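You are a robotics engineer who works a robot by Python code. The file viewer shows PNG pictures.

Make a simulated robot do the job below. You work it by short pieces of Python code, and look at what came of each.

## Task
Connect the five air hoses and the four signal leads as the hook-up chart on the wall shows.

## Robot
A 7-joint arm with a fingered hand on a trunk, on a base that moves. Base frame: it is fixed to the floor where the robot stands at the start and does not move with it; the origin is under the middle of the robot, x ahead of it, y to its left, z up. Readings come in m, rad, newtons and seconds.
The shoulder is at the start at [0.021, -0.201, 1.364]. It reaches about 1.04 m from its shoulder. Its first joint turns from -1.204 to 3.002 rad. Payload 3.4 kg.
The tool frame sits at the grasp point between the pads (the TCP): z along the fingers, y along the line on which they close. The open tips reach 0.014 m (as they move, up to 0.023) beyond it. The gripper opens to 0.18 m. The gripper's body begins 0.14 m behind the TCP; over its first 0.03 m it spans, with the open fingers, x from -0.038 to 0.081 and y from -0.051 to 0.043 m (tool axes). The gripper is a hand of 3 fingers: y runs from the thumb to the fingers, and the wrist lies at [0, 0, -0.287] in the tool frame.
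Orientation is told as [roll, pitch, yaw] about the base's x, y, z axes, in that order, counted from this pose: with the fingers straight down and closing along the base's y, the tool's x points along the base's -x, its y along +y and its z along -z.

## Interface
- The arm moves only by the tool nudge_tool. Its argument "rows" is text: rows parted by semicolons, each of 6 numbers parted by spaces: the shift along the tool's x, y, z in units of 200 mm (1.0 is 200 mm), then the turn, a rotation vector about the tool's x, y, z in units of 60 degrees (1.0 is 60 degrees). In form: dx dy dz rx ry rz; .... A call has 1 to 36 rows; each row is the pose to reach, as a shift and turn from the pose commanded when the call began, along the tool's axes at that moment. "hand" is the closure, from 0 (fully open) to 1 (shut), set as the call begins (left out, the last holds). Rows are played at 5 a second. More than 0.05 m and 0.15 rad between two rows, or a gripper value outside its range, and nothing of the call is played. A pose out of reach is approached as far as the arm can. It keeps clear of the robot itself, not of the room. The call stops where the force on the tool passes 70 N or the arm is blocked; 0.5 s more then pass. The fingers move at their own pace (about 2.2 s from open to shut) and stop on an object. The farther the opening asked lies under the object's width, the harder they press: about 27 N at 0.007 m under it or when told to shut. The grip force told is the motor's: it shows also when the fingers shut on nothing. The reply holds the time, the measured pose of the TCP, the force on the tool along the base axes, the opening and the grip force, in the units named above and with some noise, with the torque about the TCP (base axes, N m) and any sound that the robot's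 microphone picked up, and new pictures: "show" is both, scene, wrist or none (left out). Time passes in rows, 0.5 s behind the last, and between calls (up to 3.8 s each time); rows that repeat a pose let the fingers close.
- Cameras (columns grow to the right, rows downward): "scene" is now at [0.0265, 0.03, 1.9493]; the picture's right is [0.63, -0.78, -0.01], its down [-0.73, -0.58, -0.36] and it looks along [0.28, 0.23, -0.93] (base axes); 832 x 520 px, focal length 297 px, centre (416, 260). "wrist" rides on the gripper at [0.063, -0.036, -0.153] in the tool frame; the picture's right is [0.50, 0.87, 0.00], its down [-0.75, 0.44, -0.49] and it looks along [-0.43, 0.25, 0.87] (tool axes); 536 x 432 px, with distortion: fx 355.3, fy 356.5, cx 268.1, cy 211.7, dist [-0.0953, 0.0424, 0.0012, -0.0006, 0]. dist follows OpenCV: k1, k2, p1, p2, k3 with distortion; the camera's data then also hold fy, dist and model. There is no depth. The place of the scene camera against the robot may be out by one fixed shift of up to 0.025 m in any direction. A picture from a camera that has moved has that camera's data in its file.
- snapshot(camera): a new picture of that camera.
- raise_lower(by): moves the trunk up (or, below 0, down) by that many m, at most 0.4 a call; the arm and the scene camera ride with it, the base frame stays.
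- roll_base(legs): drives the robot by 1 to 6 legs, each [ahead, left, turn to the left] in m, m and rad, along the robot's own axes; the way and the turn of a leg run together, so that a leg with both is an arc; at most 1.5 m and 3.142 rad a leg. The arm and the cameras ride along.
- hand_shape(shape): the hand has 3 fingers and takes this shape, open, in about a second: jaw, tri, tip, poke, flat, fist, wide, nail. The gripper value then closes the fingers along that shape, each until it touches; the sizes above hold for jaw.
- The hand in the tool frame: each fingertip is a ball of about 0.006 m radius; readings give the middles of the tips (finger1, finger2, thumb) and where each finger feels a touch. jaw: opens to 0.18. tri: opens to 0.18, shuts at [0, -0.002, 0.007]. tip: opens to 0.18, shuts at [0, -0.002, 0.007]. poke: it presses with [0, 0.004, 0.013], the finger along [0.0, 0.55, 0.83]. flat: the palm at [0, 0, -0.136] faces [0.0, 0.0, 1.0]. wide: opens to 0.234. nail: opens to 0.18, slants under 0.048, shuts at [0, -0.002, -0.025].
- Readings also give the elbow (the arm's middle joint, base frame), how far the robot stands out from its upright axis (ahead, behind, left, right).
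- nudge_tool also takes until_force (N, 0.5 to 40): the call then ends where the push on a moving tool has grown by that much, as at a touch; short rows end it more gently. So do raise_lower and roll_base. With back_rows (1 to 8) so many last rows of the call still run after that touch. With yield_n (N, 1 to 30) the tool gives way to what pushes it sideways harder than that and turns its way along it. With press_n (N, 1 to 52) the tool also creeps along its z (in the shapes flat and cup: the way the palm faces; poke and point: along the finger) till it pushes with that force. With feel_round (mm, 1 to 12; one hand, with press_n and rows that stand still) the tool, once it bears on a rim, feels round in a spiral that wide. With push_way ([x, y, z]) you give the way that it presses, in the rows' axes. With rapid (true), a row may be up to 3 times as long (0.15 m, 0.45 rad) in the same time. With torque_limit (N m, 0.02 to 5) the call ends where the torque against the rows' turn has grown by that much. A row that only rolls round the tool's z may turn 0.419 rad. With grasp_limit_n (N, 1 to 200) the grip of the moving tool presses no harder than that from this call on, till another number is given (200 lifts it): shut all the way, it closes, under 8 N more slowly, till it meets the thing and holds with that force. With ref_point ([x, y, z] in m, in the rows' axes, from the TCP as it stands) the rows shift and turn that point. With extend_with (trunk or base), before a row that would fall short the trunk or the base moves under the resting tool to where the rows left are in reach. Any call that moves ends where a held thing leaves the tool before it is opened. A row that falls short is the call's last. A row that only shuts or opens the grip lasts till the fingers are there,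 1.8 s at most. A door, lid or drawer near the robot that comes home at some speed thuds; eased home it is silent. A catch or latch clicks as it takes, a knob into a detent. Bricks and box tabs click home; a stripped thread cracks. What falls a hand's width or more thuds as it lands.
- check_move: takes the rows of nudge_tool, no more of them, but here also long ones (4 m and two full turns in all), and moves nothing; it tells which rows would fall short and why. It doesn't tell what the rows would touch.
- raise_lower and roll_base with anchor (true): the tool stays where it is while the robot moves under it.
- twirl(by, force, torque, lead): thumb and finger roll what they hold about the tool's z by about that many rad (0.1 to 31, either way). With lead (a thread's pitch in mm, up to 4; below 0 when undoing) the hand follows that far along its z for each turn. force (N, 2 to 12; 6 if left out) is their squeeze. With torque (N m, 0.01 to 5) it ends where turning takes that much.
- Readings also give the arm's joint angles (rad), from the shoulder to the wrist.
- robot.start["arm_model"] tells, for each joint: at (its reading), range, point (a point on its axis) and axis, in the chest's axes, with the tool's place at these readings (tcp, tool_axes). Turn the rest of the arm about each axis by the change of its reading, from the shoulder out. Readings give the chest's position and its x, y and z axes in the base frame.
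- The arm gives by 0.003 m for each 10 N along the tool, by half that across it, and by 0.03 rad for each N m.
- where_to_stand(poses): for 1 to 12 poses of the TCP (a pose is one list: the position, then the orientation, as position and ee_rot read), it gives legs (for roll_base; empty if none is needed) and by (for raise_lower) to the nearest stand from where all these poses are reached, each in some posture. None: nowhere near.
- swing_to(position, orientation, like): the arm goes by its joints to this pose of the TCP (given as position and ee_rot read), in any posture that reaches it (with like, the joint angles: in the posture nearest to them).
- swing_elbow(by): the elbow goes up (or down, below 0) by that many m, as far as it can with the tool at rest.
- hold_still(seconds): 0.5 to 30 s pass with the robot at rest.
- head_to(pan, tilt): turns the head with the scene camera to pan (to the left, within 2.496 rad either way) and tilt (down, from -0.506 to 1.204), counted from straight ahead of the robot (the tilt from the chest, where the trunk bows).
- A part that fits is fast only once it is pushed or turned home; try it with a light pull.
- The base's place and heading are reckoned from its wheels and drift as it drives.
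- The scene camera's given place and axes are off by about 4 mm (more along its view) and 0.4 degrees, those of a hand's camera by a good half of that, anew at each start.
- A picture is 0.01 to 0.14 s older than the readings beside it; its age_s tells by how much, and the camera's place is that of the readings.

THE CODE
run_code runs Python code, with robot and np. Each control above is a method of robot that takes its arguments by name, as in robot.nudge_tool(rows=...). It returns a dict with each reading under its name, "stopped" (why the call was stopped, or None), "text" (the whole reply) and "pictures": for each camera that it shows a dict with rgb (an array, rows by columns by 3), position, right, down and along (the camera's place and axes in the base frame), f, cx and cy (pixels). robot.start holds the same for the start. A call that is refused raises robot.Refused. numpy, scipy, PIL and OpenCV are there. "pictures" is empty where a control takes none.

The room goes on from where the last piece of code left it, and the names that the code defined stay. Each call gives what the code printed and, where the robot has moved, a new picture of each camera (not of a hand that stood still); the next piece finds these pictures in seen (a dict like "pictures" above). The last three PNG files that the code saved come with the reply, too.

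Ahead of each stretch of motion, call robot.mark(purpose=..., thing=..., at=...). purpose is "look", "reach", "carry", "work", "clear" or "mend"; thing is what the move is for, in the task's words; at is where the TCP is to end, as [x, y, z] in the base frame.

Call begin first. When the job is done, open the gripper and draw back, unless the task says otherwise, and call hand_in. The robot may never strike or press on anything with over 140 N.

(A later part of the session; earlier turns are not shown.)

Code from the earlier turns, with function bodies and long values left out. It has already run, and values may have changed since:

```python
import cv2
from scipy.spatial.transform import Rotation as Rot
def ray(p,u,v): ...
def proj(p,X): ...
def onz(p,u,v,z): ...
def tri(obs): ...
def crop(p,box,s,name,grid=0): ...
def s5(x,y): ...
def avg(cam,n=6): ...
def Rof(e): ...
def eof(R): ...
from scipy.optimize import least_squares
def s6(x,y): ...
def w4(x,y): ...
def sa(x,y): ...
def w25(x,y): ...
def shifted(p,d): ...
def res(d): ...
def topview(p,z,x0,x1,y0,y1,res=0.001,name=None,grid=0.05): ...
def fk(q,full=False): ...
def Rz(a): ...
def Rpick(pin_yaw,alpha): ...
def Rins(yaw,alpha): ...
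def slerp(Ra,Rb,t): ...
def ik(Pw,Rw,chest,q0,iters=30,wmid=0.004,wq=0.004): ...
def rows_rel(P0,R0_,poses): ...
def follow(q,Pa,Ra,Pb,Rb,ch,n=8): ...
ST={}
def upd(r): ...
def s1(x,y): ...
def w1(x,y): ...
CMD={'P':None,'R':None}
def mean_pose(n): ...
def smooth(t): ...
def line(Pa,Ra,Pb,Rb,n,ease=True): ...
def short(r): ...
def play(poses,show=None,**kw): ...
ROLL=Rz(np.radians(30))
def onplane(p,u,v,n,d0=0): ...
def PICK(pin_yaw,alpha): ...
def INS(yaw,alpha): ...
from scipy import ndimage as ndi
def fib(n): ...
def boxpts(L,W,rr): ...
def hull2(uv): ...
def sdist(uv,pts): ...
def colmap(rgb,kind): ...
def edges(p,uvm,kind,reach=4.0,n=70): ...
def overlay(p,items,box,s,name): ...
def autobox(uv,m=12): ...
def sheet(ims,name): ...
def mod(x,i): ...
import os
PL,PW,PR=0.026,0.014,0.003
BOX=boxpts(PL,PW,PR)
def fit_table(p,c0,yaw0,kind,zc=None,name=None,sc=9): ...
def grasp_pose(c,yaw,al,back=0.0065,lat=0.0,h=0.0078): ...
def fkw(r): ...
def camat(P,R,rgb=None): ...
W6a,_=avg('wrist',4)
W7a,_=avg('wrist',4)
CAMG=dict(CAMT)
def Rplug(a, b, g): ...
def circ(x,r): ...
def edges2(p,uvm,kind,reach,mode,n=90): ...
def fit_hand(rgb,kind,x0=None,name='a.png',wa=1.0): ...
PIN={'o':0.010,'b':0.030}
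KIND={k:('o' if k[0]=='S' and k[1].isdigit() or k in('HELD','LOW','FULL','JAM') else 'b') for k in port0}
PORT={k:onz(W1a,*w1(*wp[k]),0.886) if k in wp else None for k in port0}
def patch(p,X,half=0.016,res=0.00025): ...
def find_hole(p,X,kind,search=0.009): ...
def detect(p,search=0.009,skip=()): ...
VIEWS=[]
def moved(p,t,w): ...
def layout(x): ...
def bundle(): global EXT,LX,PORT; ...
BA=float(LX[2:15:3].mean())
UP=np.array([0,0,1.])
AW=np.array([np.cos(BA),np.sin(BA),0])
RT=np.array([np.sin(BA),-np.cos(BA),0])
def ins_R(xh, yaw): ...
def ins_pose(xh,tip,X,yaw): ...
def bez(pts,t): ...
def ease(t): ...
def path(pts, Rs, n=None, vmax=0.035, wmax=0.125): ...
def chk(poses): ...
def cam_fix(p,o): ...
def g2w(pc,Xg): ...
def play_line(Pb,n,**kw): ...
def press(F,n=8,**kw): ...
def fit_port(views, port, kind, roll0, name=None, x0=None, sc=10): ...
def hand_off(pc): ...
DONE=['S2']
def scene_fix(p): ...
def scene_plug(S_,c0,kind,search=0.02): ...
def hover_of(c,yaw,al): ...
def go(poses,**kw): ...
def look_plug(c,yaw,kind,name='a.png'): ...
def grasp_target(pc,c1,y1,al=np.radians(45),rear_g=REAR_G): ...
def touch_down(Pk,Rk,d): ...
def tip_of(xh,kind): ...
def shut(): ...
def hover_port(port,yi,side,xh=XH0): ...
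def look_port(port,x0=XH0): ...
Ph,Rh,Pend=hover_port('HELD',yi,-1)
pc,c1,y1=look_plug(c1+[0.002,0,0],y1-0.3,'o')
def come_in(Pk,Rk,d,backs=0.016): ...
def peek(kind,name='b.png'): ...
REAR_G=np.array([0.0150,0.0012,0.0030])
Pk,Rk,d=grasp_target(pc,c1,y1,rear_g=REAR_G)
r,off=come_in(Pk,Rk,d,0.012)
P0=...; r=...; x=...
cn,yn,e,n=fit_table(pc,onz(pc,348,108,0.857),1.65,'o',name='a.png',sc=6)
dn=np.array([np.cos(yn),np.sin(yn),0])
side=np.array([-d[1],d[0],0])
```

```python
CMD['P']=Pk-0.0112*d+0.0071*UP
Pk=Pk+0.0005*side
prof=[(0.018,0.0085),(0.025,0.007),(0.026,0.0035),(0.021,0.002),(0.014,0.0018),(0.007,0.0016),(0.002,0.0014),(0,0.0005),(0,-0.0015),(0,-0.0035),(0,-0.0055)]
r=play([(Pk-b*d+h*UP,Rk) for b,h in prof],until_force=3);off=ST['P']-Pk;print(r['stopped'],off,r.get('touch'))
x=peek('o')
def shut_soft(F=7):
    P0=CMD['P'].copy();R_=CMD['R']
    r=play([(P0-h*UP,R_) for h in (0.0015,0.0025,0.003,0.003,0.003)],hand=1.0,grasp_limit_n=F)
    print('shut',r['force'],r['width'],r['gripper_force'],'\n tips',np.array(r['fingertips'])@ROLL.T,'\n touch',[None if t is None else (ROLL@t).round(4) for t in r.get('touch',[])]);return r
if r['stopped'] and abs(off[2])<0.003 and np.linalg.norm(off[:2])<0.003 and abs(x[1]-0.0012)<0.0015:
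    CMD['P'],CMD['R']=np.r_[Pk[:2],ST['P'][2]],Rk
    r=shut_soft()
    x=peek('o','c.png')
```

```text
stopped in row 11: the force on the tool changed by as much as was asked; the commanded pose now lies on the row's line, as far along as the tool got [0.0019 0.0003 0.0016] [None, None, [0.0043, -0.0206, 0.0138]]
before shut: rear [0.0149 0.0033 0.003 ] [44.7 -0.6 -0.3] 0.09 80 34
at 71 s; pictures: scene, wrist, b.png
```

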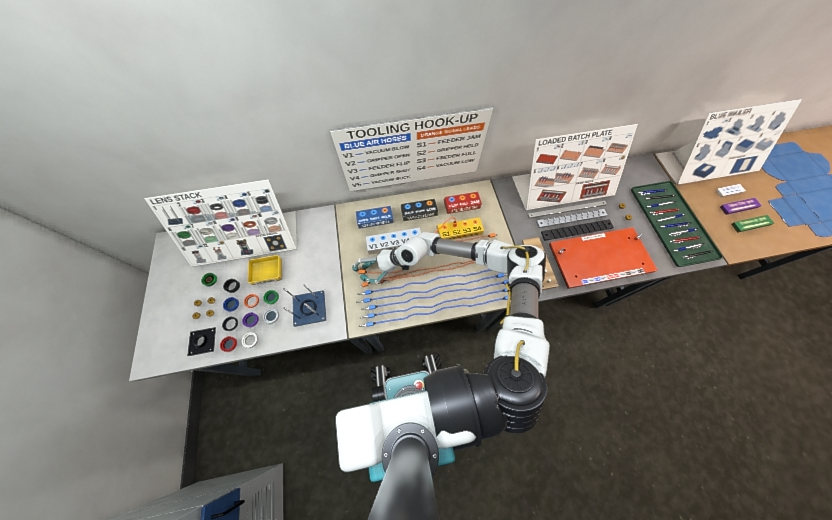

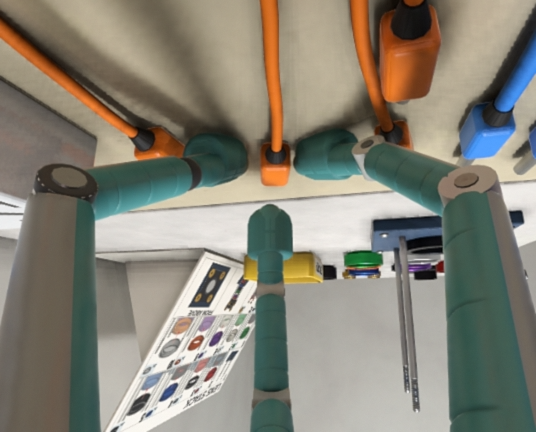

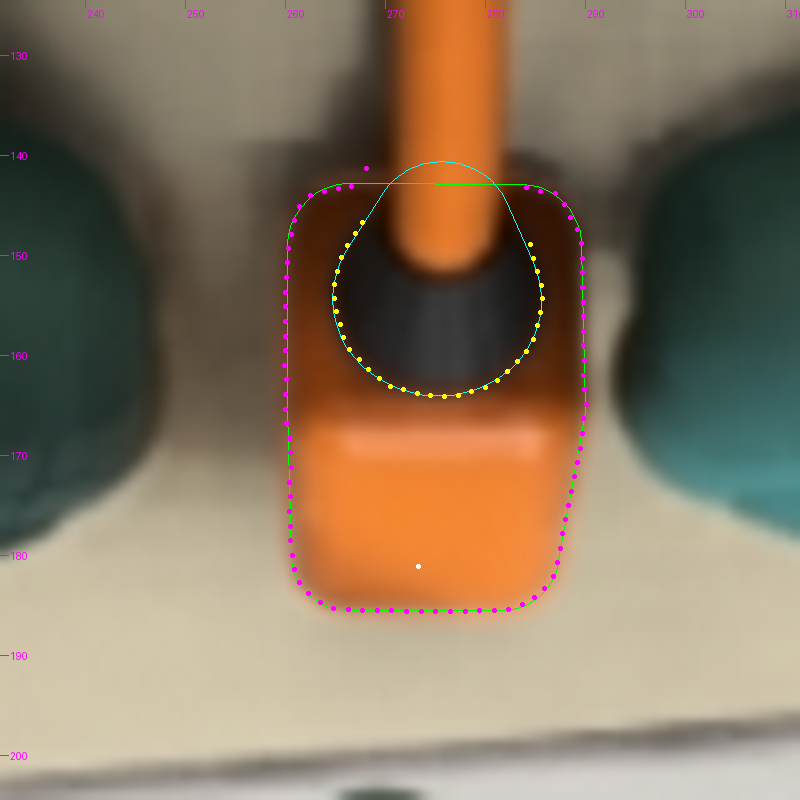

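```python
def shut_soft(x,F=7):
    P0=CMD['P'].copy();R_=CMD['R'];lat=(R_@ROLL.T)[:,1]*(x[1]-0.0012)
    if abs(x[1]-0.0012)>0.001: play([(P0+lat,R_)])
    r=play([(P0+lat-h*UP,R_) for h in (0.001,0.002,0.0025,0.0025,0.0025)],hand=1.0,grasp_limit_n=F)
    grip(r);return r
def grip(r): print('grip',r['force'],r['width'],r['gripper_force'],'tips',(np.array(r['fingertips'])@ROLL.T*1000).round(1).tolist(),'touch',[None if t is None else (ROLL@t*1000).round(1).tolist() for t in r.get('touch',[])],r['stopped'],r.get('heard'))
CMD['P'],CMD['R']=np.r_[Pk[:2]+[0.001,0],0.8703],Rk
r=shut_soft(x)
x=peek('o','c.png')
robot.mark(purpose='carry',thing='second signal lead, plug to GRIPPER HELD',at=[float(v) for v in Pend])
P0=CMD['P'].copy()
r=play([(P0+h*UP-0.15*h*d,Rk) for h in (0.004,0.011,0.020,0.030)]);grip(r)
Wb,_=avg('wrist',3);print(fit_hand(Wb['rgb'],'o',np.r_[0.0135,0.0012,0.003,np.radians(33),0,0,0.0048],'a.png'))
```

```text
grip [0.3, 1.2, 2.7] 0.0117 6.9 tips [[5.1, 10.6, 7.0], [-6.4, 0.1, 6.2], [6.9, -10.4, 6.7]] touch [[4.7, 7.2, 7.3], [-4.5, 0.2, 13.5], [6.5, -6.4, 6.8]] None None
before shut: rear [0.0109 0.0018 0.0063] [35.2 -1.4 -0.2] 0.35 72 34
grip [0.5, -1.2, -0.8] 0.0109 4.7 tips [[5.1, 10.6, 7.0], [-4.5, 0.2, 6.8], [6.8, -11.9, 7.3]] touch [[5.5, 6.6, 6.6], [-1.3, 0.3, 10.0], [6.5, -6.1, 7.6]] None None
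(array([ 0.0101,  0.0013,  0.0073,  0.5444, -0.0367, -0.0168,  0.0049]), array([-0.0086, -0.    ,  0.0381]), np.float64(0.2696132422193216), 81, 34)
at 75 s; pictures: scene, wrist, c.png, a.png
```

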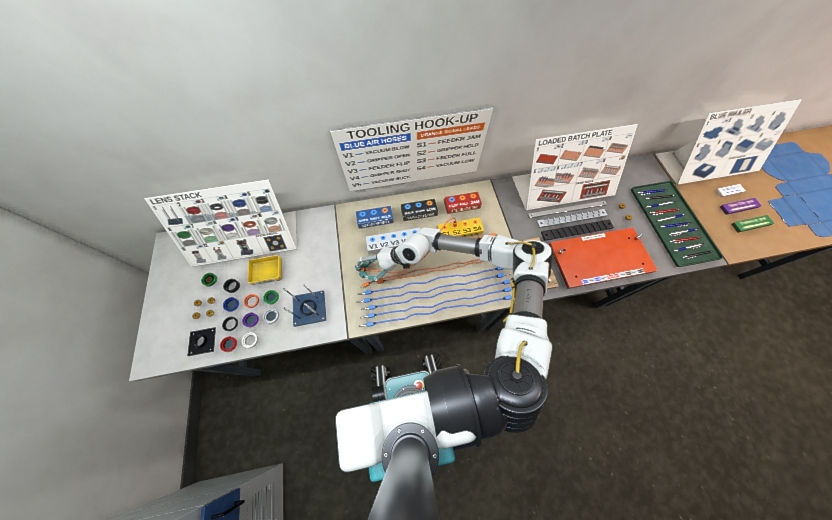

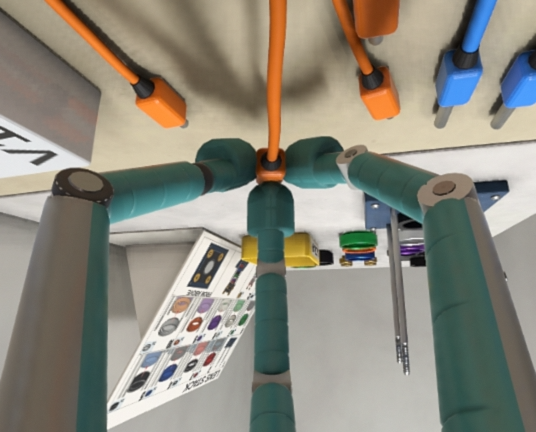

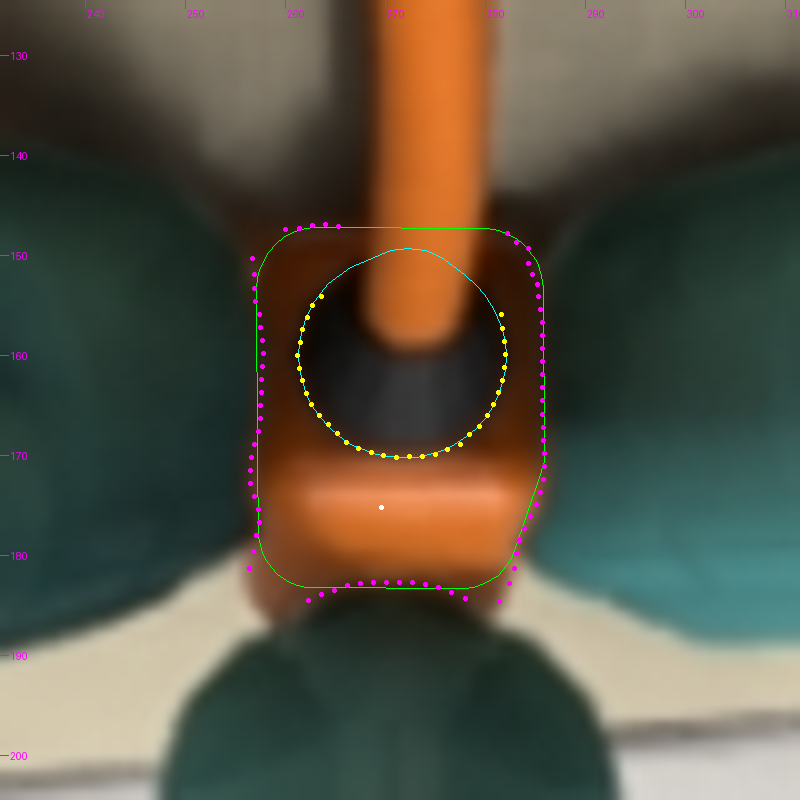

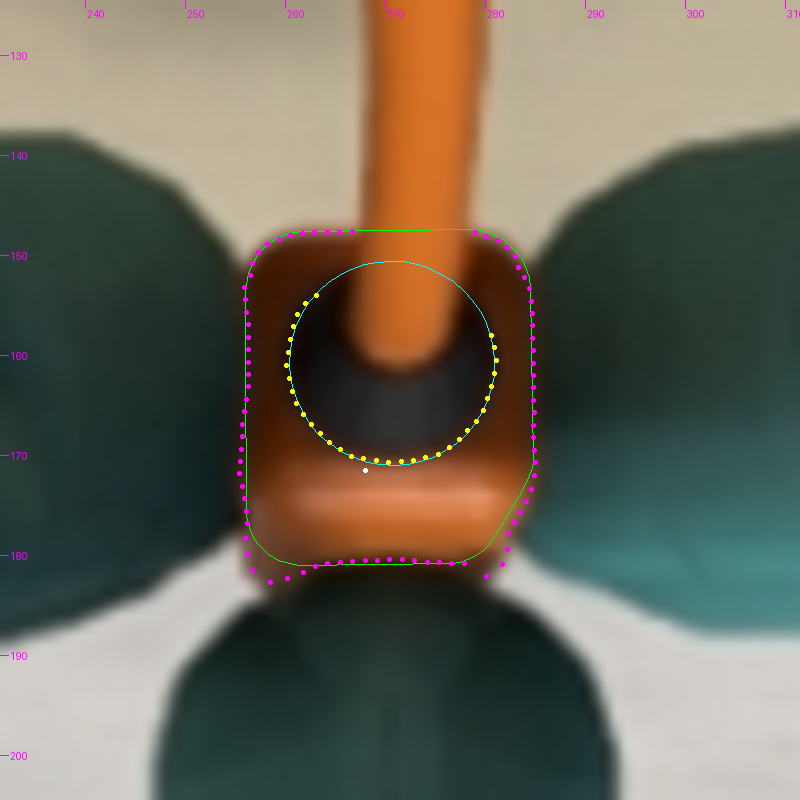

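```python
def edges3(p,uvm,kind,reach,n=140):
    poly,eq=hull2(uvm);poly=np.r_[poly,poly[:1]]
    s=np.r_[0,np.cumsum(np.linalg.norm(np.diff(poly,axis=0),axis=1))]
    ss=np.linspace(0,s[-1],n,endpoint=False)
    P_=np.stack([np.interp(ss,s,poly[:,0]),np.interp(ss,s,poly[:,1])],1)
    N_=eq[np.argmax(P_@eq[:,:2].T+eq[:,2],1),:2]
    a=p['rgb'].astype(float);ts=np.arange(-reach-2.5,reach+2.51,0.25);free=[];hid=[]
    for c_,nr in zip(P_,N_):
        xy=c_+ts[:,None]*nr
        col=np.stack([ndi.map_coordinates(a[...,k],[xy[:,1],xy[:,0]],order=1) for k in range(3)],1)
        cm=colmap(col,kind);thr=0.15 if kind=='o' else 0.09
        idx=np.where((cm[:-1]>thr)&(cm[1:]<=thr))[0];idx=idx[(idx>=9)&(idx<len(ts)-10)]
        if not len(idx): continue
        i=idx[np.argmin(np.abs(ts[idx]))];ci,co=col[i-8],col[i+9]
        w=(col[i-8:i+10]-co)@(ci-co)/max(1,(ci-co)@(ci-co));j=np.where((w[:-1]>.5)&(w[1:]<=.5))[0]
        if not len(j): continue
        j=j[0];q=c_+(ts[i-8+j]+0.25*(w[j]-.5)/(w[j]-w[j+1]))*nr
        (hid if (co[1]>co[0]*1.08 and co[2]<co[1]*1.25) or co.max()<45 else free).append(q)
    return np.array(free).reshape(-1,2),np.array(hid).reshape(-1,2)
def find_cone(rgb,guess):
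    a=ndi.gaussian_filter(rgb.astype(float),(1,1,0));sat=(a.max(2)-a.min(2))/(a.max(2)+10)
    m=((a.max(2)<75)&(sat<0.3)).astype(float)
    yy,xx=np.mgrid[-14:15,-14:15];rr=np.hypot(xx,yy);ker=(rr<10)*1.0-((rr>11)&(rr<13.5))*1.5
    sc=cv2.filter2D(m,-1,ker);Y,X=np.mgrid[:sc.shape[0],:sc.shape[1]];sc[np.hypot(X-guess[0],Y-guess[1])>14]=-1e9
    i,j=np.unravel_index(np.argmax(sc),sc.shape);return np.array([j,i],float)
def fit_hand(rgb,kind,x0=None,name='a.png',wa=1.0,touch=None,wz=150):
    p=dict(CAMG);p['rgb']=rgb;x=x0.copy();xp=x.copy();B=BOX+[PL/2,0,0]
    mb=lambda x:proj(p,x[:3]+B@Rplug(*x[3:6]).T)
    mc=lambda x:proj(p,x[:3]+np.r_[circ(0,x[6]),circ(-0.008,0.003)]@Rplug(*x[3:6]).T)
    for reach in (6,4,2.5,1.5):
        E,H=edges3(p,mb(x),kind,reach);C=edges2(p,mc(x),kind,reach,'cone',50)
        def f(x):
            h=sdist(mb(x),H);t=[]
            if touch is not None:
                t=[(abs((touch-x[:3])@Rplug(*x[3:6])[:,2])-PW/2)/0.0012]
            return np.r_[sdist(mb(x),E),np.where(h>0,h,0.08*h),sdist(mc(x),C),(x[3:6]-xp[3:6])*wa*np.array([3,6,3]),(x[6]-0.00482)*2e4,(x[2]-xp[2])*wz,t]
        x=least_squares(f,x,loss='soft_l1' if reach>3 else 'cauchy',f_scale=0.5,x_scale=[1e-3]*3+[.03]*3+[3e-4]).x
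    tip=x[:3]+Rplug(*x[3:6])[:,0]*(PL+PIN[kind])
    if name: overlay(p,[('hull',mb(x),(0,255,0)),('hull',mc(x),(0,255,255)),('pts',E,(255,0,255)),('pts',H,(90,90,255)),('pts',C,(255,255,0)),('pts',proj(p,tip),(255,255,255))],(232,130,312,210),9,name)
    return x,tip,np.median(np.abs(sdist(mb(x),E))) if len(E) else 9,len(E),len(C)
XH0=np.r_[0.011,0.0012,0.0045,np.radians(35),0,0,0.00482]
xh,tp,*e_=fit_hand(Wb['rgb'],'o',XH0,'a.png');print(xh,np.degrees(xh[3:6]),tp,e_)
x_,t_,*e_=fit_hand(W7a['rgb'],'o',XH0,'b.png');print(x_,np.degrees(x_[3:6]),t_,e_)
x_,t_,*e_=fit_hand(W6a['rgb'],'o',np.r_[REAR_G,np.radians(40),0,0,0.00482],'c.png');print(x_,np.degrees(x_[3:6]),t_,e_)
Rp=Rplug(*xh[3:6])
for t in r['touch']: print(((ROLL@t-xh[:3])@Rp*1000).round(1))
```

```text
[ 0.0115  0.0012  0.0037  0.6122 -0.0349 -0.0083  0.0048] [35.0786 -2.0017 -0.475 ] [-0.0092 -0.      0.0332] [np.float64(0.1188258296258482), 41, 34]
[ 0.0137  0.0017  0.0004  0.4852 -0.0433 -0.0156  0.0048] [27.8027 -2.4821 -0.8953] [-0.0031  0.0002  0.0322] [np.float64(0.07845816597162525), 31, 35]
[ 0.015   0.0006  0.0024  0.7679 -0.0171  0.0394  0.0048] [43.9952 -0.9816  2.2597] [-0.01    0.      0.0283] [np.float64(0.13555048249418178), 61, 34]
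[5.6 5.6 3.3]
[12.5 -0.6  6.9]
[ 6.3 -7.1  1.8]
at 75 s; pictures: a.png, b.png, c.png
```

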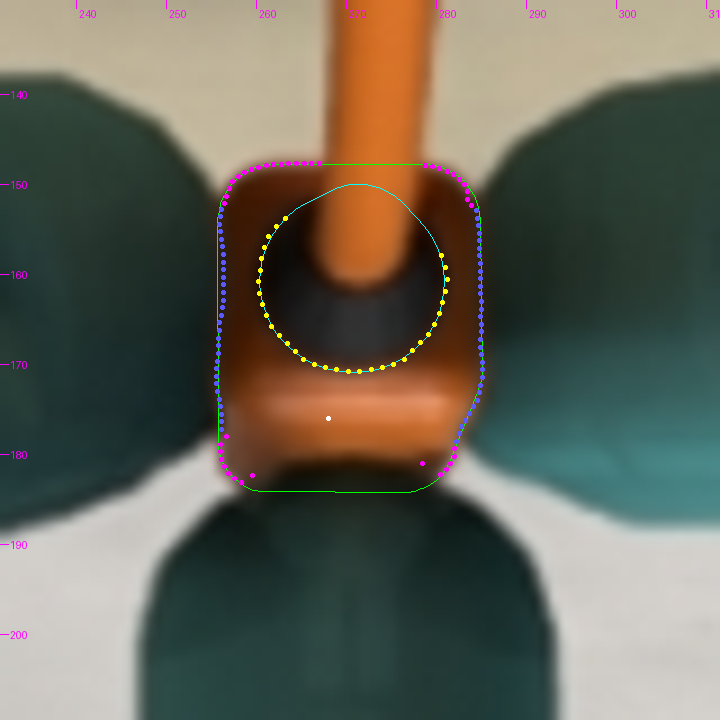

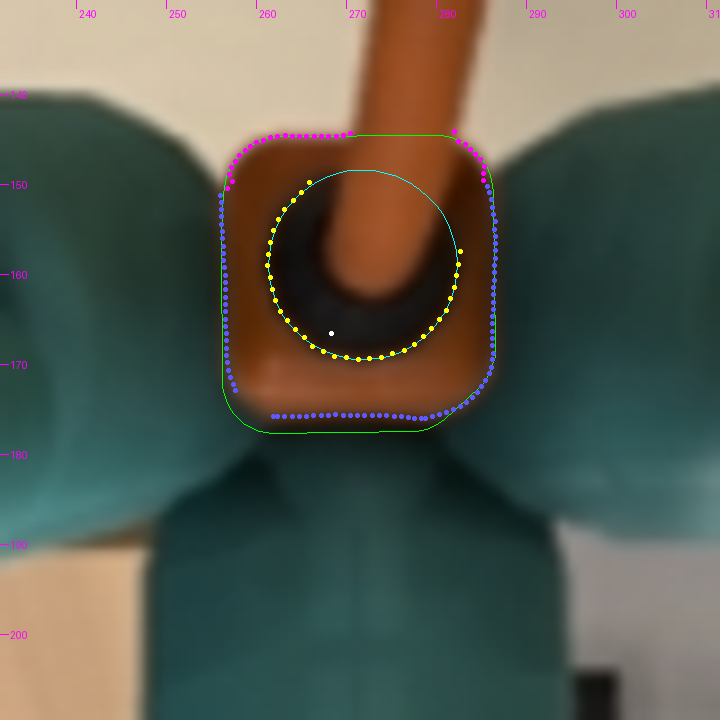

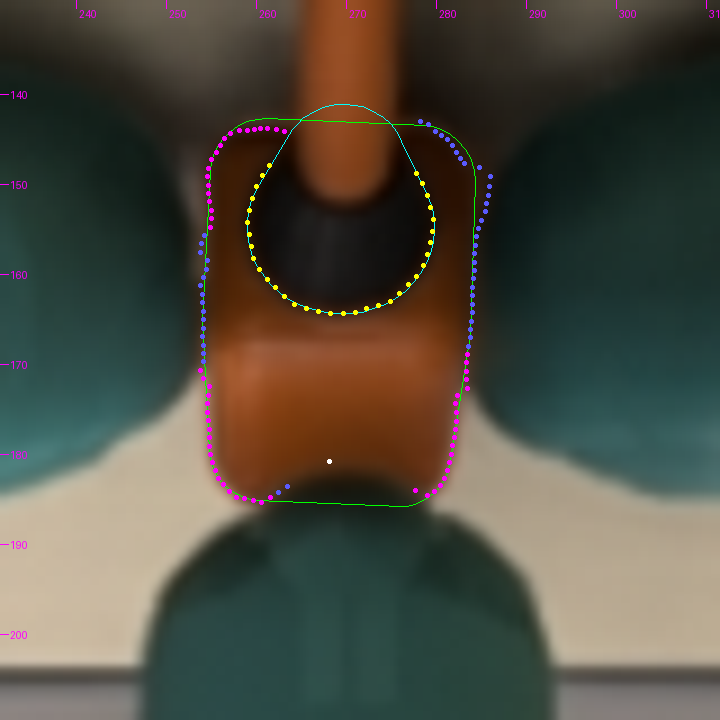

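```python
def look_port(port,x0,r=None):
    kind=KIND[port];Wa,_=avg('wrist',4)
    t=ST['r'].get('touch');t=ROLL@t[1] if t and t[1] is not None else None
    xh,tp,e,n1_,n2_=fit_hand(Wa['rgb'],kind,x0,touch=t,wz=400,wa=2)
    o=detect(Wa,skip=DONE);pc,xx,ee=cam_fix(Wa,o)
    tw=g2w(pc,tp);ax=tw-g2w(pc,xh[:3]);ax/=np.linalg.norm(ax)
    print('in hand',xh[:3],np.degrees(xh[3:6]).round(1),'res',round(e,2),n1_,n2_,'| ports',list(o),xx,round(ee,2),'\n tip-port',tw-PORT[port],'axis',ax)
    return Wa,o,pc,xh,tp,tw,ax
yi=BA-0.45
Ph,Rh,Pend=hover_port('HELD',yi,-1,xh)
P0=CMD['P'];R0c=CMD['R']
poses=path([P0,P0+0.26*UP+0.05*RT,Ph+0.30*UP-0.03*AW,Ph],[R0c,Rh],vmax=0.04,wmax=0.11)
print(len(poses),max(p[0][2] for p in poses))
r=go(poses);print(short(r));grip(r)
Wa,o,pc,xh,tp,tw,ax=look_port('HELD',xh)
```

```text
23 1.1326591577943474
time: 80.6
position: [0.7876, 0.3638, 0.944]
ee_rot: [-0.307, 0.538, 2.212]
force: [-0.4, -0.1, 0.4]
torque: [0.02, 0.03, -0.03]
width: 0.0113
gripper_force: 4.7
fingertips: [[0.0097, 0.0066, 0.007], [-0.0048, 0.0031, 0.0061], [0.0, -0.0137, 0.0073]]
touch: [[0.0076, 0.003, 0.0068], [-0.0014, 0.0, 0.0086], [0.0019, -0.0089, 0.0067]]
joint angles: [1.566, 0.084, -2.039, 0.974, -1.974, 1.126, 0.52]
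joints allow a turn about the tool's z of: [2.618, -3.491]
grip [-0.4, -0.1, 0.4] 0.0113 4.7 tips [[5.1, 10.6, 7.0], [-5.7, 0.3, 6.1], [6.8, -11.9, 7.3]] touch [[5.1, 6.4, 6.8], [-1.2, -0.7, 8.6], [6.1, -6.8, 6.7]] None None
in hand [0.0114 0.0013 0.0035] [30.  -1.7 -4.3] res 0.34 19 33 | ports ['V1', 'V2', 'V3', 'SUCK', 'BLOW', 'LOW'] [ 0.0014  0.003  -0.0007  0.0007 -0.0013  0.0015] 0.12 
 tip-port [-0.0194 -0.0024  0.02  ] axis [ 0.0808 -0.0269 -0.9964]
at 81 s; pictures: scene, wrist, a.png
```

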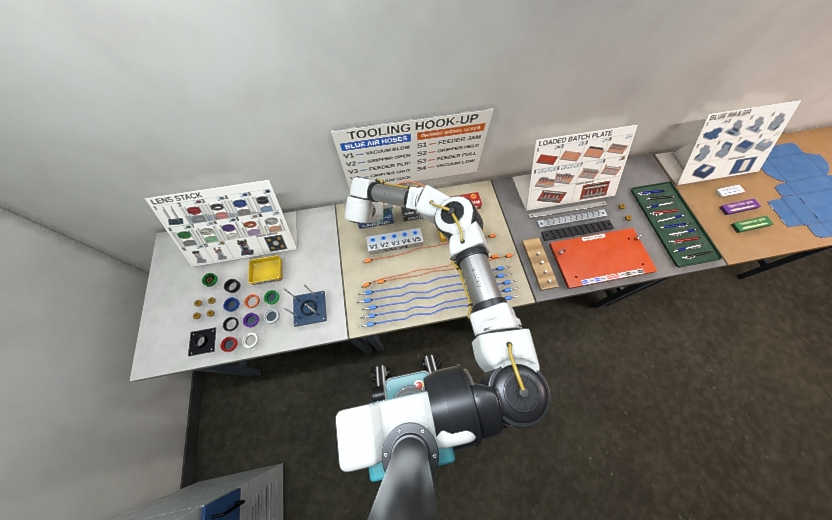

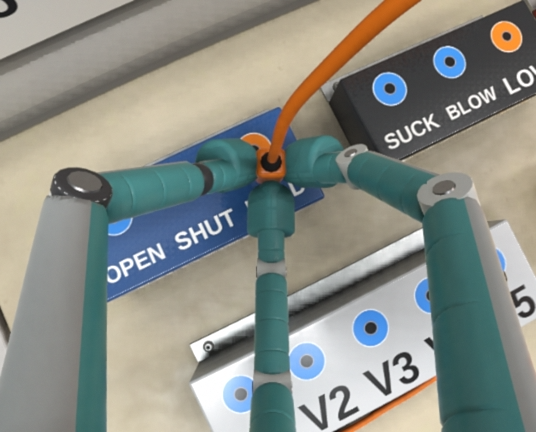

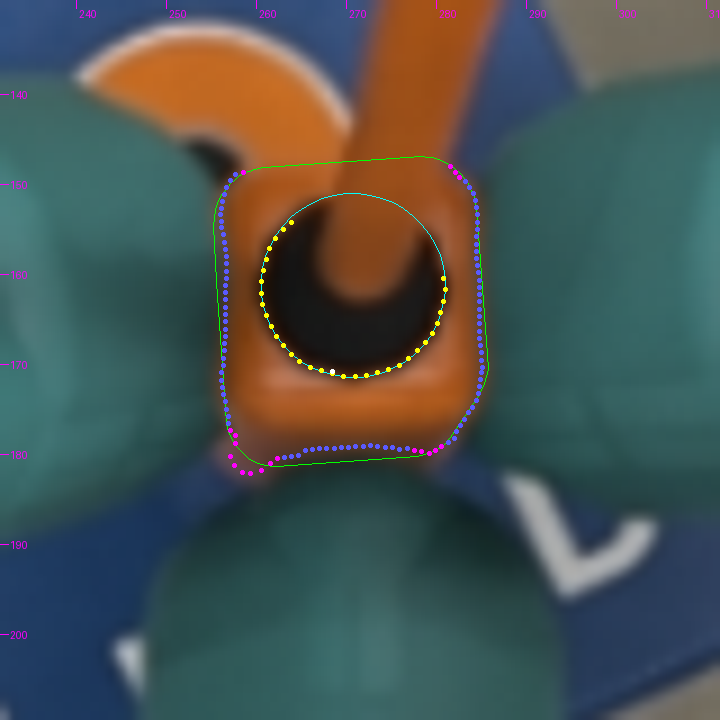

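```python
VIEWS.append((Wa,o));xb=bundle();pc,xx,ee=cam_fix(Wa,o);print(xx,ee,proj(pc,PORT['HELD']))
def show_model(p,x,kind,box=(245,140,297,192),s=13,extra=()):
    pg=dict(CAMG);B=BOX+[PL/2,0,0];Rp=Rplug(*x[3:6])
    return overlay(p,[('hull',proj(pg,x[:3]+B@Rp.T),(0,255,0)),('hull',proj(pg,x[:3]+circ(0,x[6])@Rp.T),(0,255,255)),('hull',proj(pg,x[:3]+circ(-0.008,0.0022)@Rp.T),(255,255,0))]+list(extra),box,s,'t.png')
def gam(p): 
    q=dict(p);q['rgb']=(255*(p['rgb']/255.)**0.6).astype(np.uint8);return q
x1=fit_hand(Wb['rgb'],'o',XH0,None)[0];x2=xh.copy();x2[3]=np.radians(33.5);x2[5]=0;x2[4]=np.radians(-2.5)
ring=PORT['HELD']+np.c_[circ(0,0.0034)[:,1:],np.zeros(48)]
sheet([show_model(gam(Wb),x1,'o'),show_model(gam(Wa),x2,'o',extra=[('hull',proj(pc,ring),(255,255,255))])],'a.png');os.remove('t.png')
```

```text
layout [0.6934 0.3293 0.1182 0.7262 0.0512 0.1184 0.8149 0.4089 0.1181 0.8378 0.2153 0.1174 0.8605 0.0216 0.1184 0.044  0.048  0.8917 0.    ] ext [-0.0009 -0.0005  0.0021 -0.0033  0.0018  0.0022] rms 0.2812615516601054
[ 0.0003  0.0002 -0.0002  0.0001 -0.0003  0.0008] 0.09534606474426255 [[253.9916 150.0061]]
at 81 s; pictures: a.png
```

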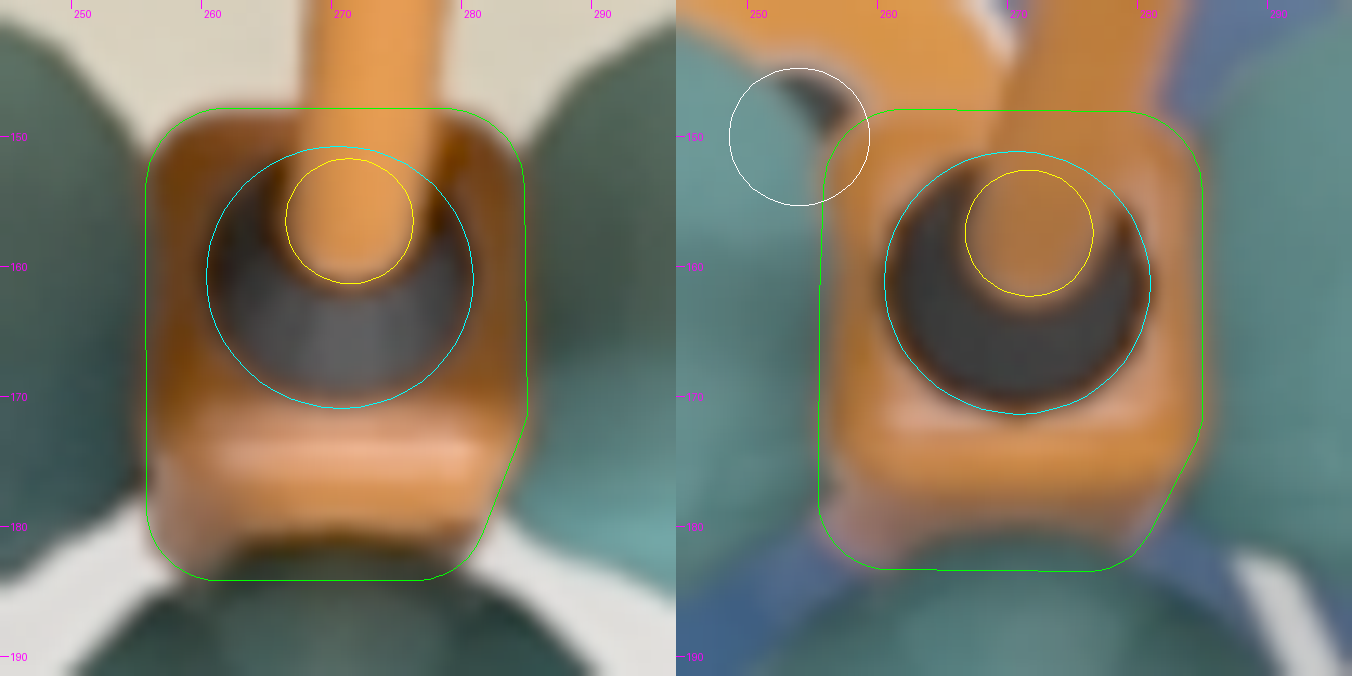

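```python
def aim(pc,xh,port,yi):
    # commanded pose that puts the pin's tip on the mouth, upright
    kind=KIND[port];tp=tip_of(xh,kind);Pv,Gv=hand_off(pc);Gc=CMD['R']@ROLL.T
    Rd=ins_R(xh,yi);Gd=Rd@ROLL.T
    Pd=PORT[port]-Gd@tp
    return Pd+(CMD['P']-Pv),(Gc@Gv.T)@Rd
def lower_in(Pm,Rm,kind,F=4):
    Pa=Pm+0.005*UP
    r=play(path([CMD['P'],Pm+0.016*UP,Pa],[CMD['R'],Rm],n=5))
    r=play_line(Pm-(PIN[kind]+0.005)*UP,8 if kind=='o' else 12,until_force=F)
    print('depth',round((Pm-ST['P'])[2],4),'lat',(ST['P']-Pm)[:2]);grip(r);return r
xh=x2
Pm,Rm=aim(pc,xh,'HELD',yi);print(Pm,Pm-CMD['P'],np.degrees(Rot.from_matrix(Rm@CMD['R'].T).as_rotvec()))
robot.mark(purpose='work',thing='second signal lead, plug into GRIPPER HELD',at=[float(v) for v in Pm-0.012*UP])
r=lower_in(Pm,Rm,'o')
Wc,_=avg('wrist',3);show_model(gam(Wc),xh,'o').save('a.png');os.remove('t.png')
```

```text
[0.8095 0.365  0.9249] [ 0.0218  0.0014 -0.0184] [-0.3295  1.5289  0.0207]
depth 0.009 lat [ 0.0011 -0.0015]
grip [0.4, 0.8, -0.1] 0.0118 6.9 tips [[5.9, 10.7, 6.4], [-4.5, -0.4, 6.1], [6.8, -11.9, 7.3]] touch [[6.2, 6.0, 7.2], [-1.0, -0.7, 8.2], [6.9, -7.2, 6.6]] stopped in row 8: the force on the tool changed by as much as was asked; the commanded pose now lies on the row's line, as far along as the tool got None
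at 85 s; pictures: scene, wrist, a.png
```

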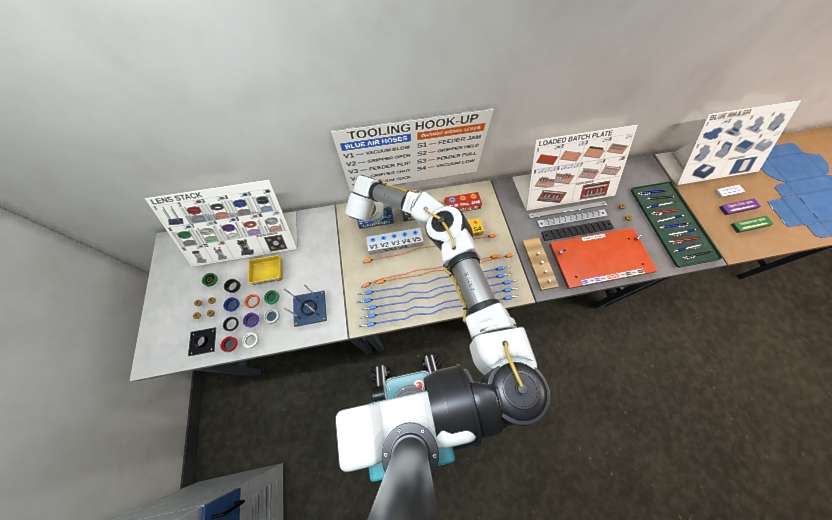

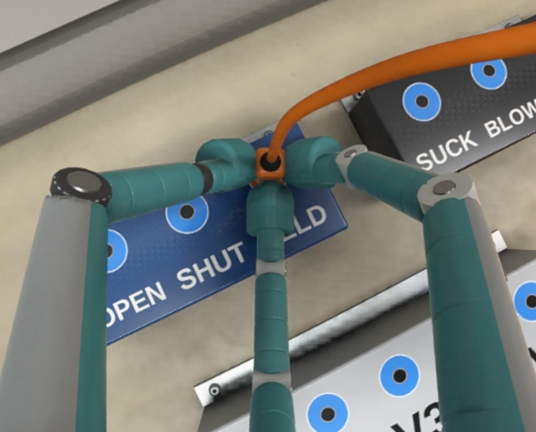

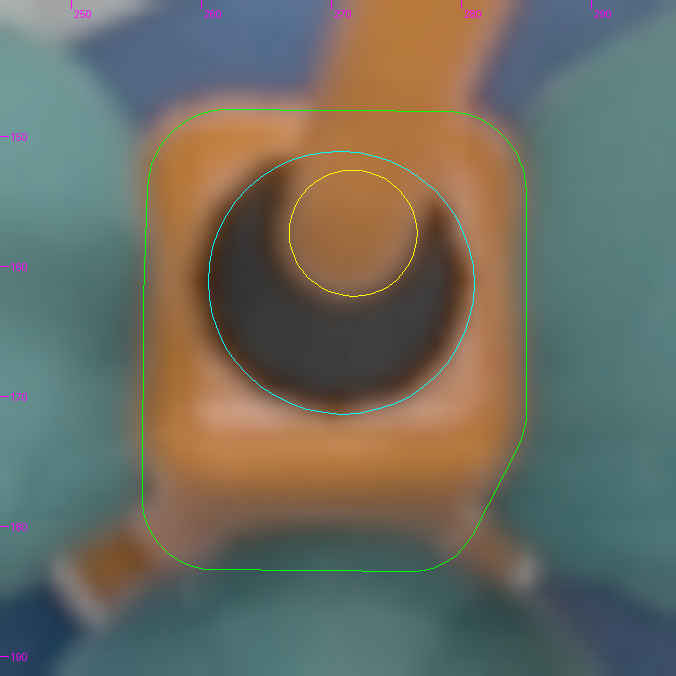

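```python
Pin=CMD['P'].copy()
r=play_line(Pin-0.016*UP,8,until_force=18,grasp_limit_n=15);print(short(r));grip(r);print('depth',(Pm-ST['P'])[2])
Wc,_=avg('wrist',3);show_model(gam(Wc),xh,'o').save('a.png');os.remove('t.png')
```

```text
time: 87.2
position: [0.8068, 0.3681, 0.9089]
ee_rot: [-0.29, 0.533, 2.214]
force: [-5.5, -1.4, 15.9]
torque: [-0.11, -0.05, -0.04]
width: 0.0133
gripper_force: 14.8
fingertips: [[0.0116, 0.0064, 0.0075], [-0.0002, 0.0, 0.0044], [-0.0003, -0.0118, 0.0062]]
touch: [[0.0099, 0.0026, 0.007], [0.0023, -0.0012, 0.0089], [0.0024, -0.0089, 0.006]]
joint angles: [1.466, 0.01, -2.018, 0.745, -1.958, 1.068, 0.398]
joints allow a turn about the tool's z of: [2.618, -3.316]
grip [-5.5, -1.4, 15.9] 0.0133 14.8 tips [[6.8, 11.3, 7.5], [-0.2, -0.1, 4.4], [5.6, -10.4, 6.2]] touch [[7.3, 7.2, 7.0], [2.6, 0.1, 8.9], [6.5, -6.5, 6.0]] None None
depth 0.01596034986602579
at 88 s; pictures: scene, wrist, a.png
```

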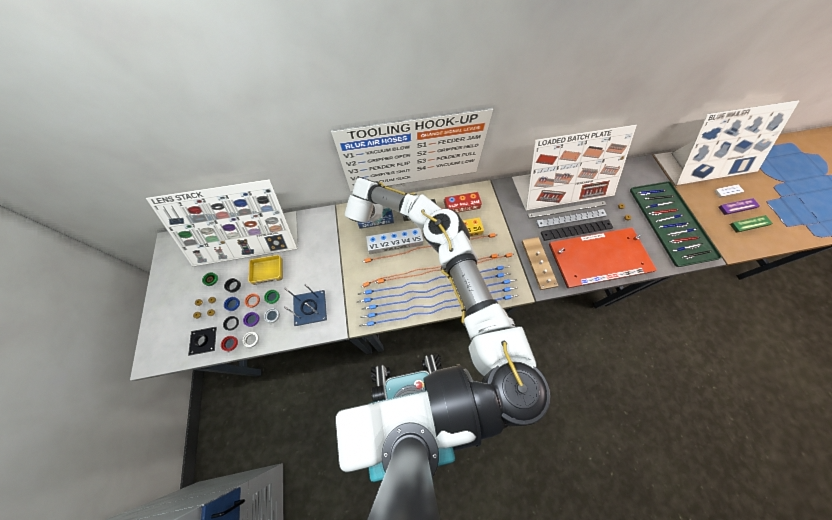

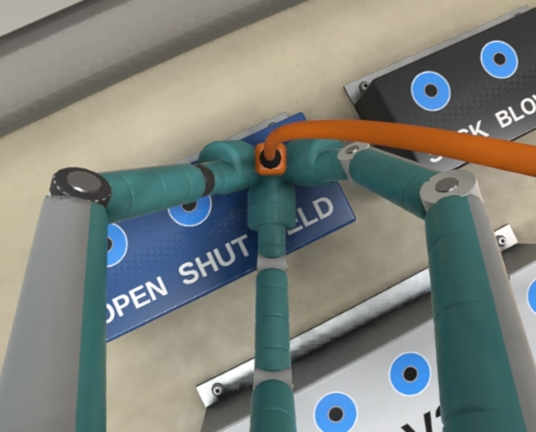

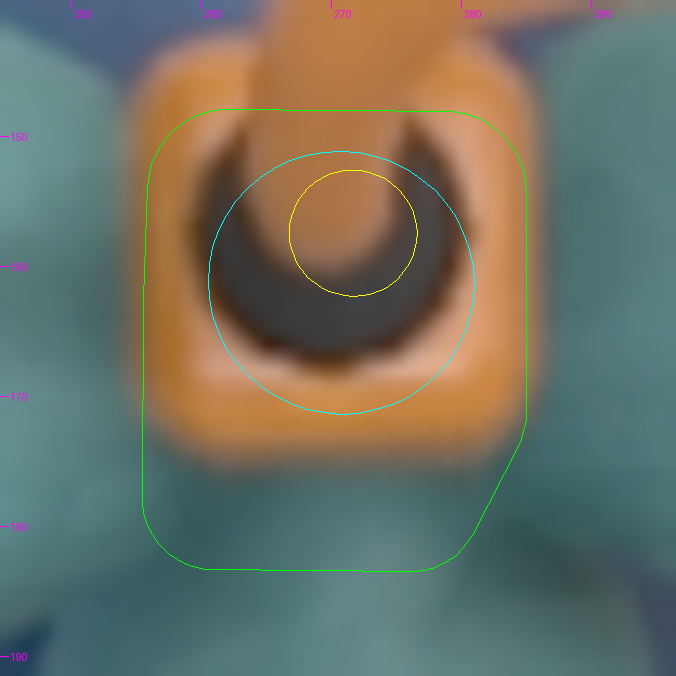

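```python
robot.mark(purpose='mend',thing='plug in GRIPPER HELD, take it deeper to press it home',at=[float(v) for v in Pin])
P0=CMD['P'].copy()
r=play([(P0+0.006*UP,Rm),(P0+0.010*UP,Rm)]);grip(r);print(ST['P'],CMD['P'])
r=play([(P0+0.013*UP,Rm),(P0+0.016*UP,Rm)],hand=0.85);grip(r);print(ST['P'],CMD['P'])
Wc,_=avg('wrist',3);o=detect(Wc,skip=DONE+['HELD']);pc,xx,ee=cam_fix(Wc,o);print(list(o),xx,ee)
ring=PORT['HELD']+np.c_[circ(0,0.011)[:,1:],np.zeros(48)]
overlay(gam(Wc),[('hull',proj(pc,ring),(255,255,255)),('pts',proj(pc,PORT['HELD']+np.outer([0,0.026,0.028],UP)),(0,255,0))],(220,110,320,210),9,'a.png');
```

```text
grip [-2.7, 0.8, 0.9] 0.0124 15.3 tips [[6.8, 11.3, 7.5], [-1.3, -0.0, 4.4], [5.6, -10.4, 6.2]] touch [[7.1, 6.7, 6.1], [1.1, 0.9, 8.3], [6.3, -6.1, 7.0]] None None
[0.8081 0.3675 0.9124] [0.8068 0.3681 0.9189]
grip [0.1, 0.1, -0.3] 0.0281 0.1 tips [[9.7, 17.4, 7.6], [-17.1, 0.6, 7.9], [10.0, -17.5, 7.2]] touch [] None None
[0.8108 0.3643 0.9161] [0.8108 0.3643 0.9161]
['V2', 'V3', 'OPEN', 'SHUT', 'SUCK', 'BLOW'] [-0.0002  0.0009 -0.0005 -0.0002  0.0007  0.002 ] 0.17555237457941075
at 92 s; pictures: scene, wrist, a.png
```

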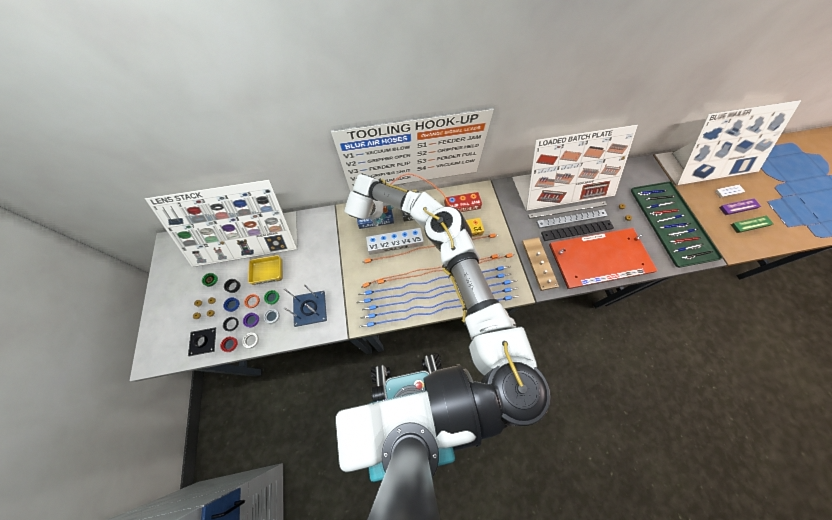

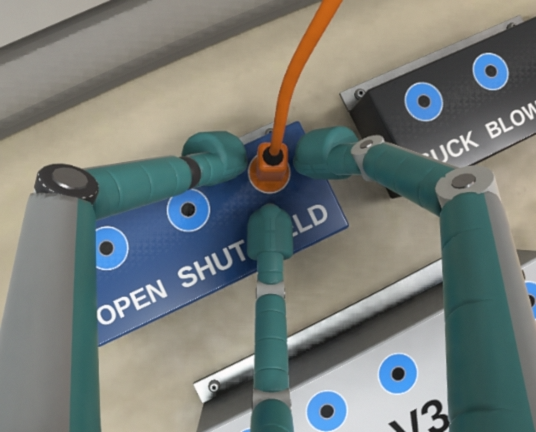

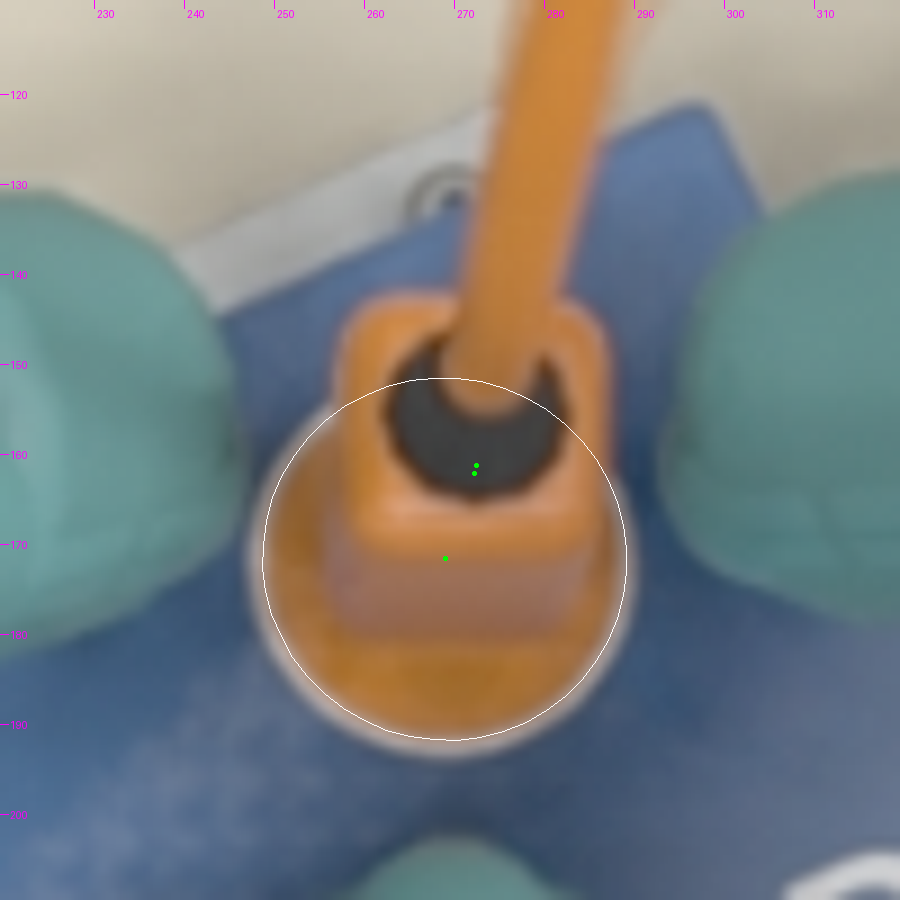

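```python
def play(poses,show=None,**kw):
    rows=rows_rel(CMD['P'],CMD['R'],poses)
    if show: kw['show']=show
    r=upd(robot.nudge_tool(rows=rows,**kw))
    if r['stopped']: CMD['P'],CMD['R']=ST['P'].copy(),ST['R'].copy()
    else: CMD['P'],CMD['R']=np.array(poses[-1][0]),np.array(poses[-1][1])
    return r
def pose_on_axis(pc,port,yi,alpha,h,g):
    # commanded pose that puts the G-frame point g on the port's axis, h above the mouth
    Pv,Gv=hand_off(pc);Gc=CMD['R']@ROLL.T
    Rd=ins_R([0,0,0,alpha,0,0],yi);Pd=PORT[port]+h*UP-(Rd@ROLL.T)@g
    return Pd+(CMD['P']-Pv),(Gc@Gv.T)@Rd
Pg2,Rg2=pose_on_axis(pc,'HELD',yi,np.radians(22),0.0215,np.array([0.0045,0.0012,0.007]))
dd=np.array([np.cos(yi),np.sin(yi),0])
print(Pg2-CMD['P'])
poses=line(CMD['P'],CMD['R'],Pg2+0.0015*dd,Rg2,3,False)
r=go(poses);grip(r)
r=play([(CMD['P'],Rg2)]*2+[(Pg2,Rg2)],hand=1.0,grasp_limit_n=200);grip(r)
Wc,_=avg('wrist',3);crop(gam(Wc),(220,120,320,220),7,'a.png',10)
robot.mark(purpose='work',thing='second signal lead, press the plug home in GRIPPER HELD',at=[float(v) for v in Pg2-0.004*UP])
r=play_line(Pg2-0.018*UP,9,until_force=24);print(short(r));grip(r);print(ST['P']-Pg2)
Wd,_=avg('wrist',3);crop(gam(Wd),(220,120,320,220),7,'b.png',10)
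```

```text
[ 0.0039 -0.0019  0.0037]
grip [0.5, 0.2, 0.7] 0.0267 0.0 tips [[9.7, 17.4, 7.6], [-18.7, -1.2, 7.3], [9.9, -17.0, 6.6]] touch [] None None
grip [-1.4, 0.3, 0.1] 0.0133 20.8 tips [[3.4, 10.3, 7.2], [-3.7, 0.5, 5.3], [5.2, -10.5, 6.3]] touch [[4.0, 6.6, 6.5], [-1.1, 1.5, 9.4], [5.7, -6.3, 6.6]] None None
time: 97.9
position: [0.8079, 0.3705, 0.9056]
ee_rot: [-0.21, 0.33, 2.256]
force: [-2.6, 2.6, 6.9]
torque: [-0.01, -0.04, -0.01]
width: 0.0
gripper_force: 0.0
fingertips: [[-0.0027, 0.0048, 0.0062], [0.0079, -0.0045, 0.0001], [-0.0002, -0.0089, 0.0082]]
touch: [[-0.0013, 0.004, 0.0057], [0.005, -0.0016, 0.0031], -]
joint angles: [1.421, 0.037, -1.874, 0.586, -1.765, 1.079, 0.099]
joints allow a turn about the tool's z of: [2.967, -2.967]
heard: snap
stopped in row 9: the held thing left the tool; the commanded pose is now the measured one
grip [-2.6, 2.6, 6.9] 0.0 0.0 tips [[-4.7, 2.8, 6.2], [9.1, 0.1, 0.1], [4.3, -7.8, 8.2]] touch [[-3.1, 2.8, 5.7], [5.1, 1.1, 3.1], None] stopped in row 9: the held thing left the tool; the commanded pose is now the measured one snap
[-0.0068  0.0081 -0.0142]
at 99 s; pictures: scene, wrist, a.png, b.png
```

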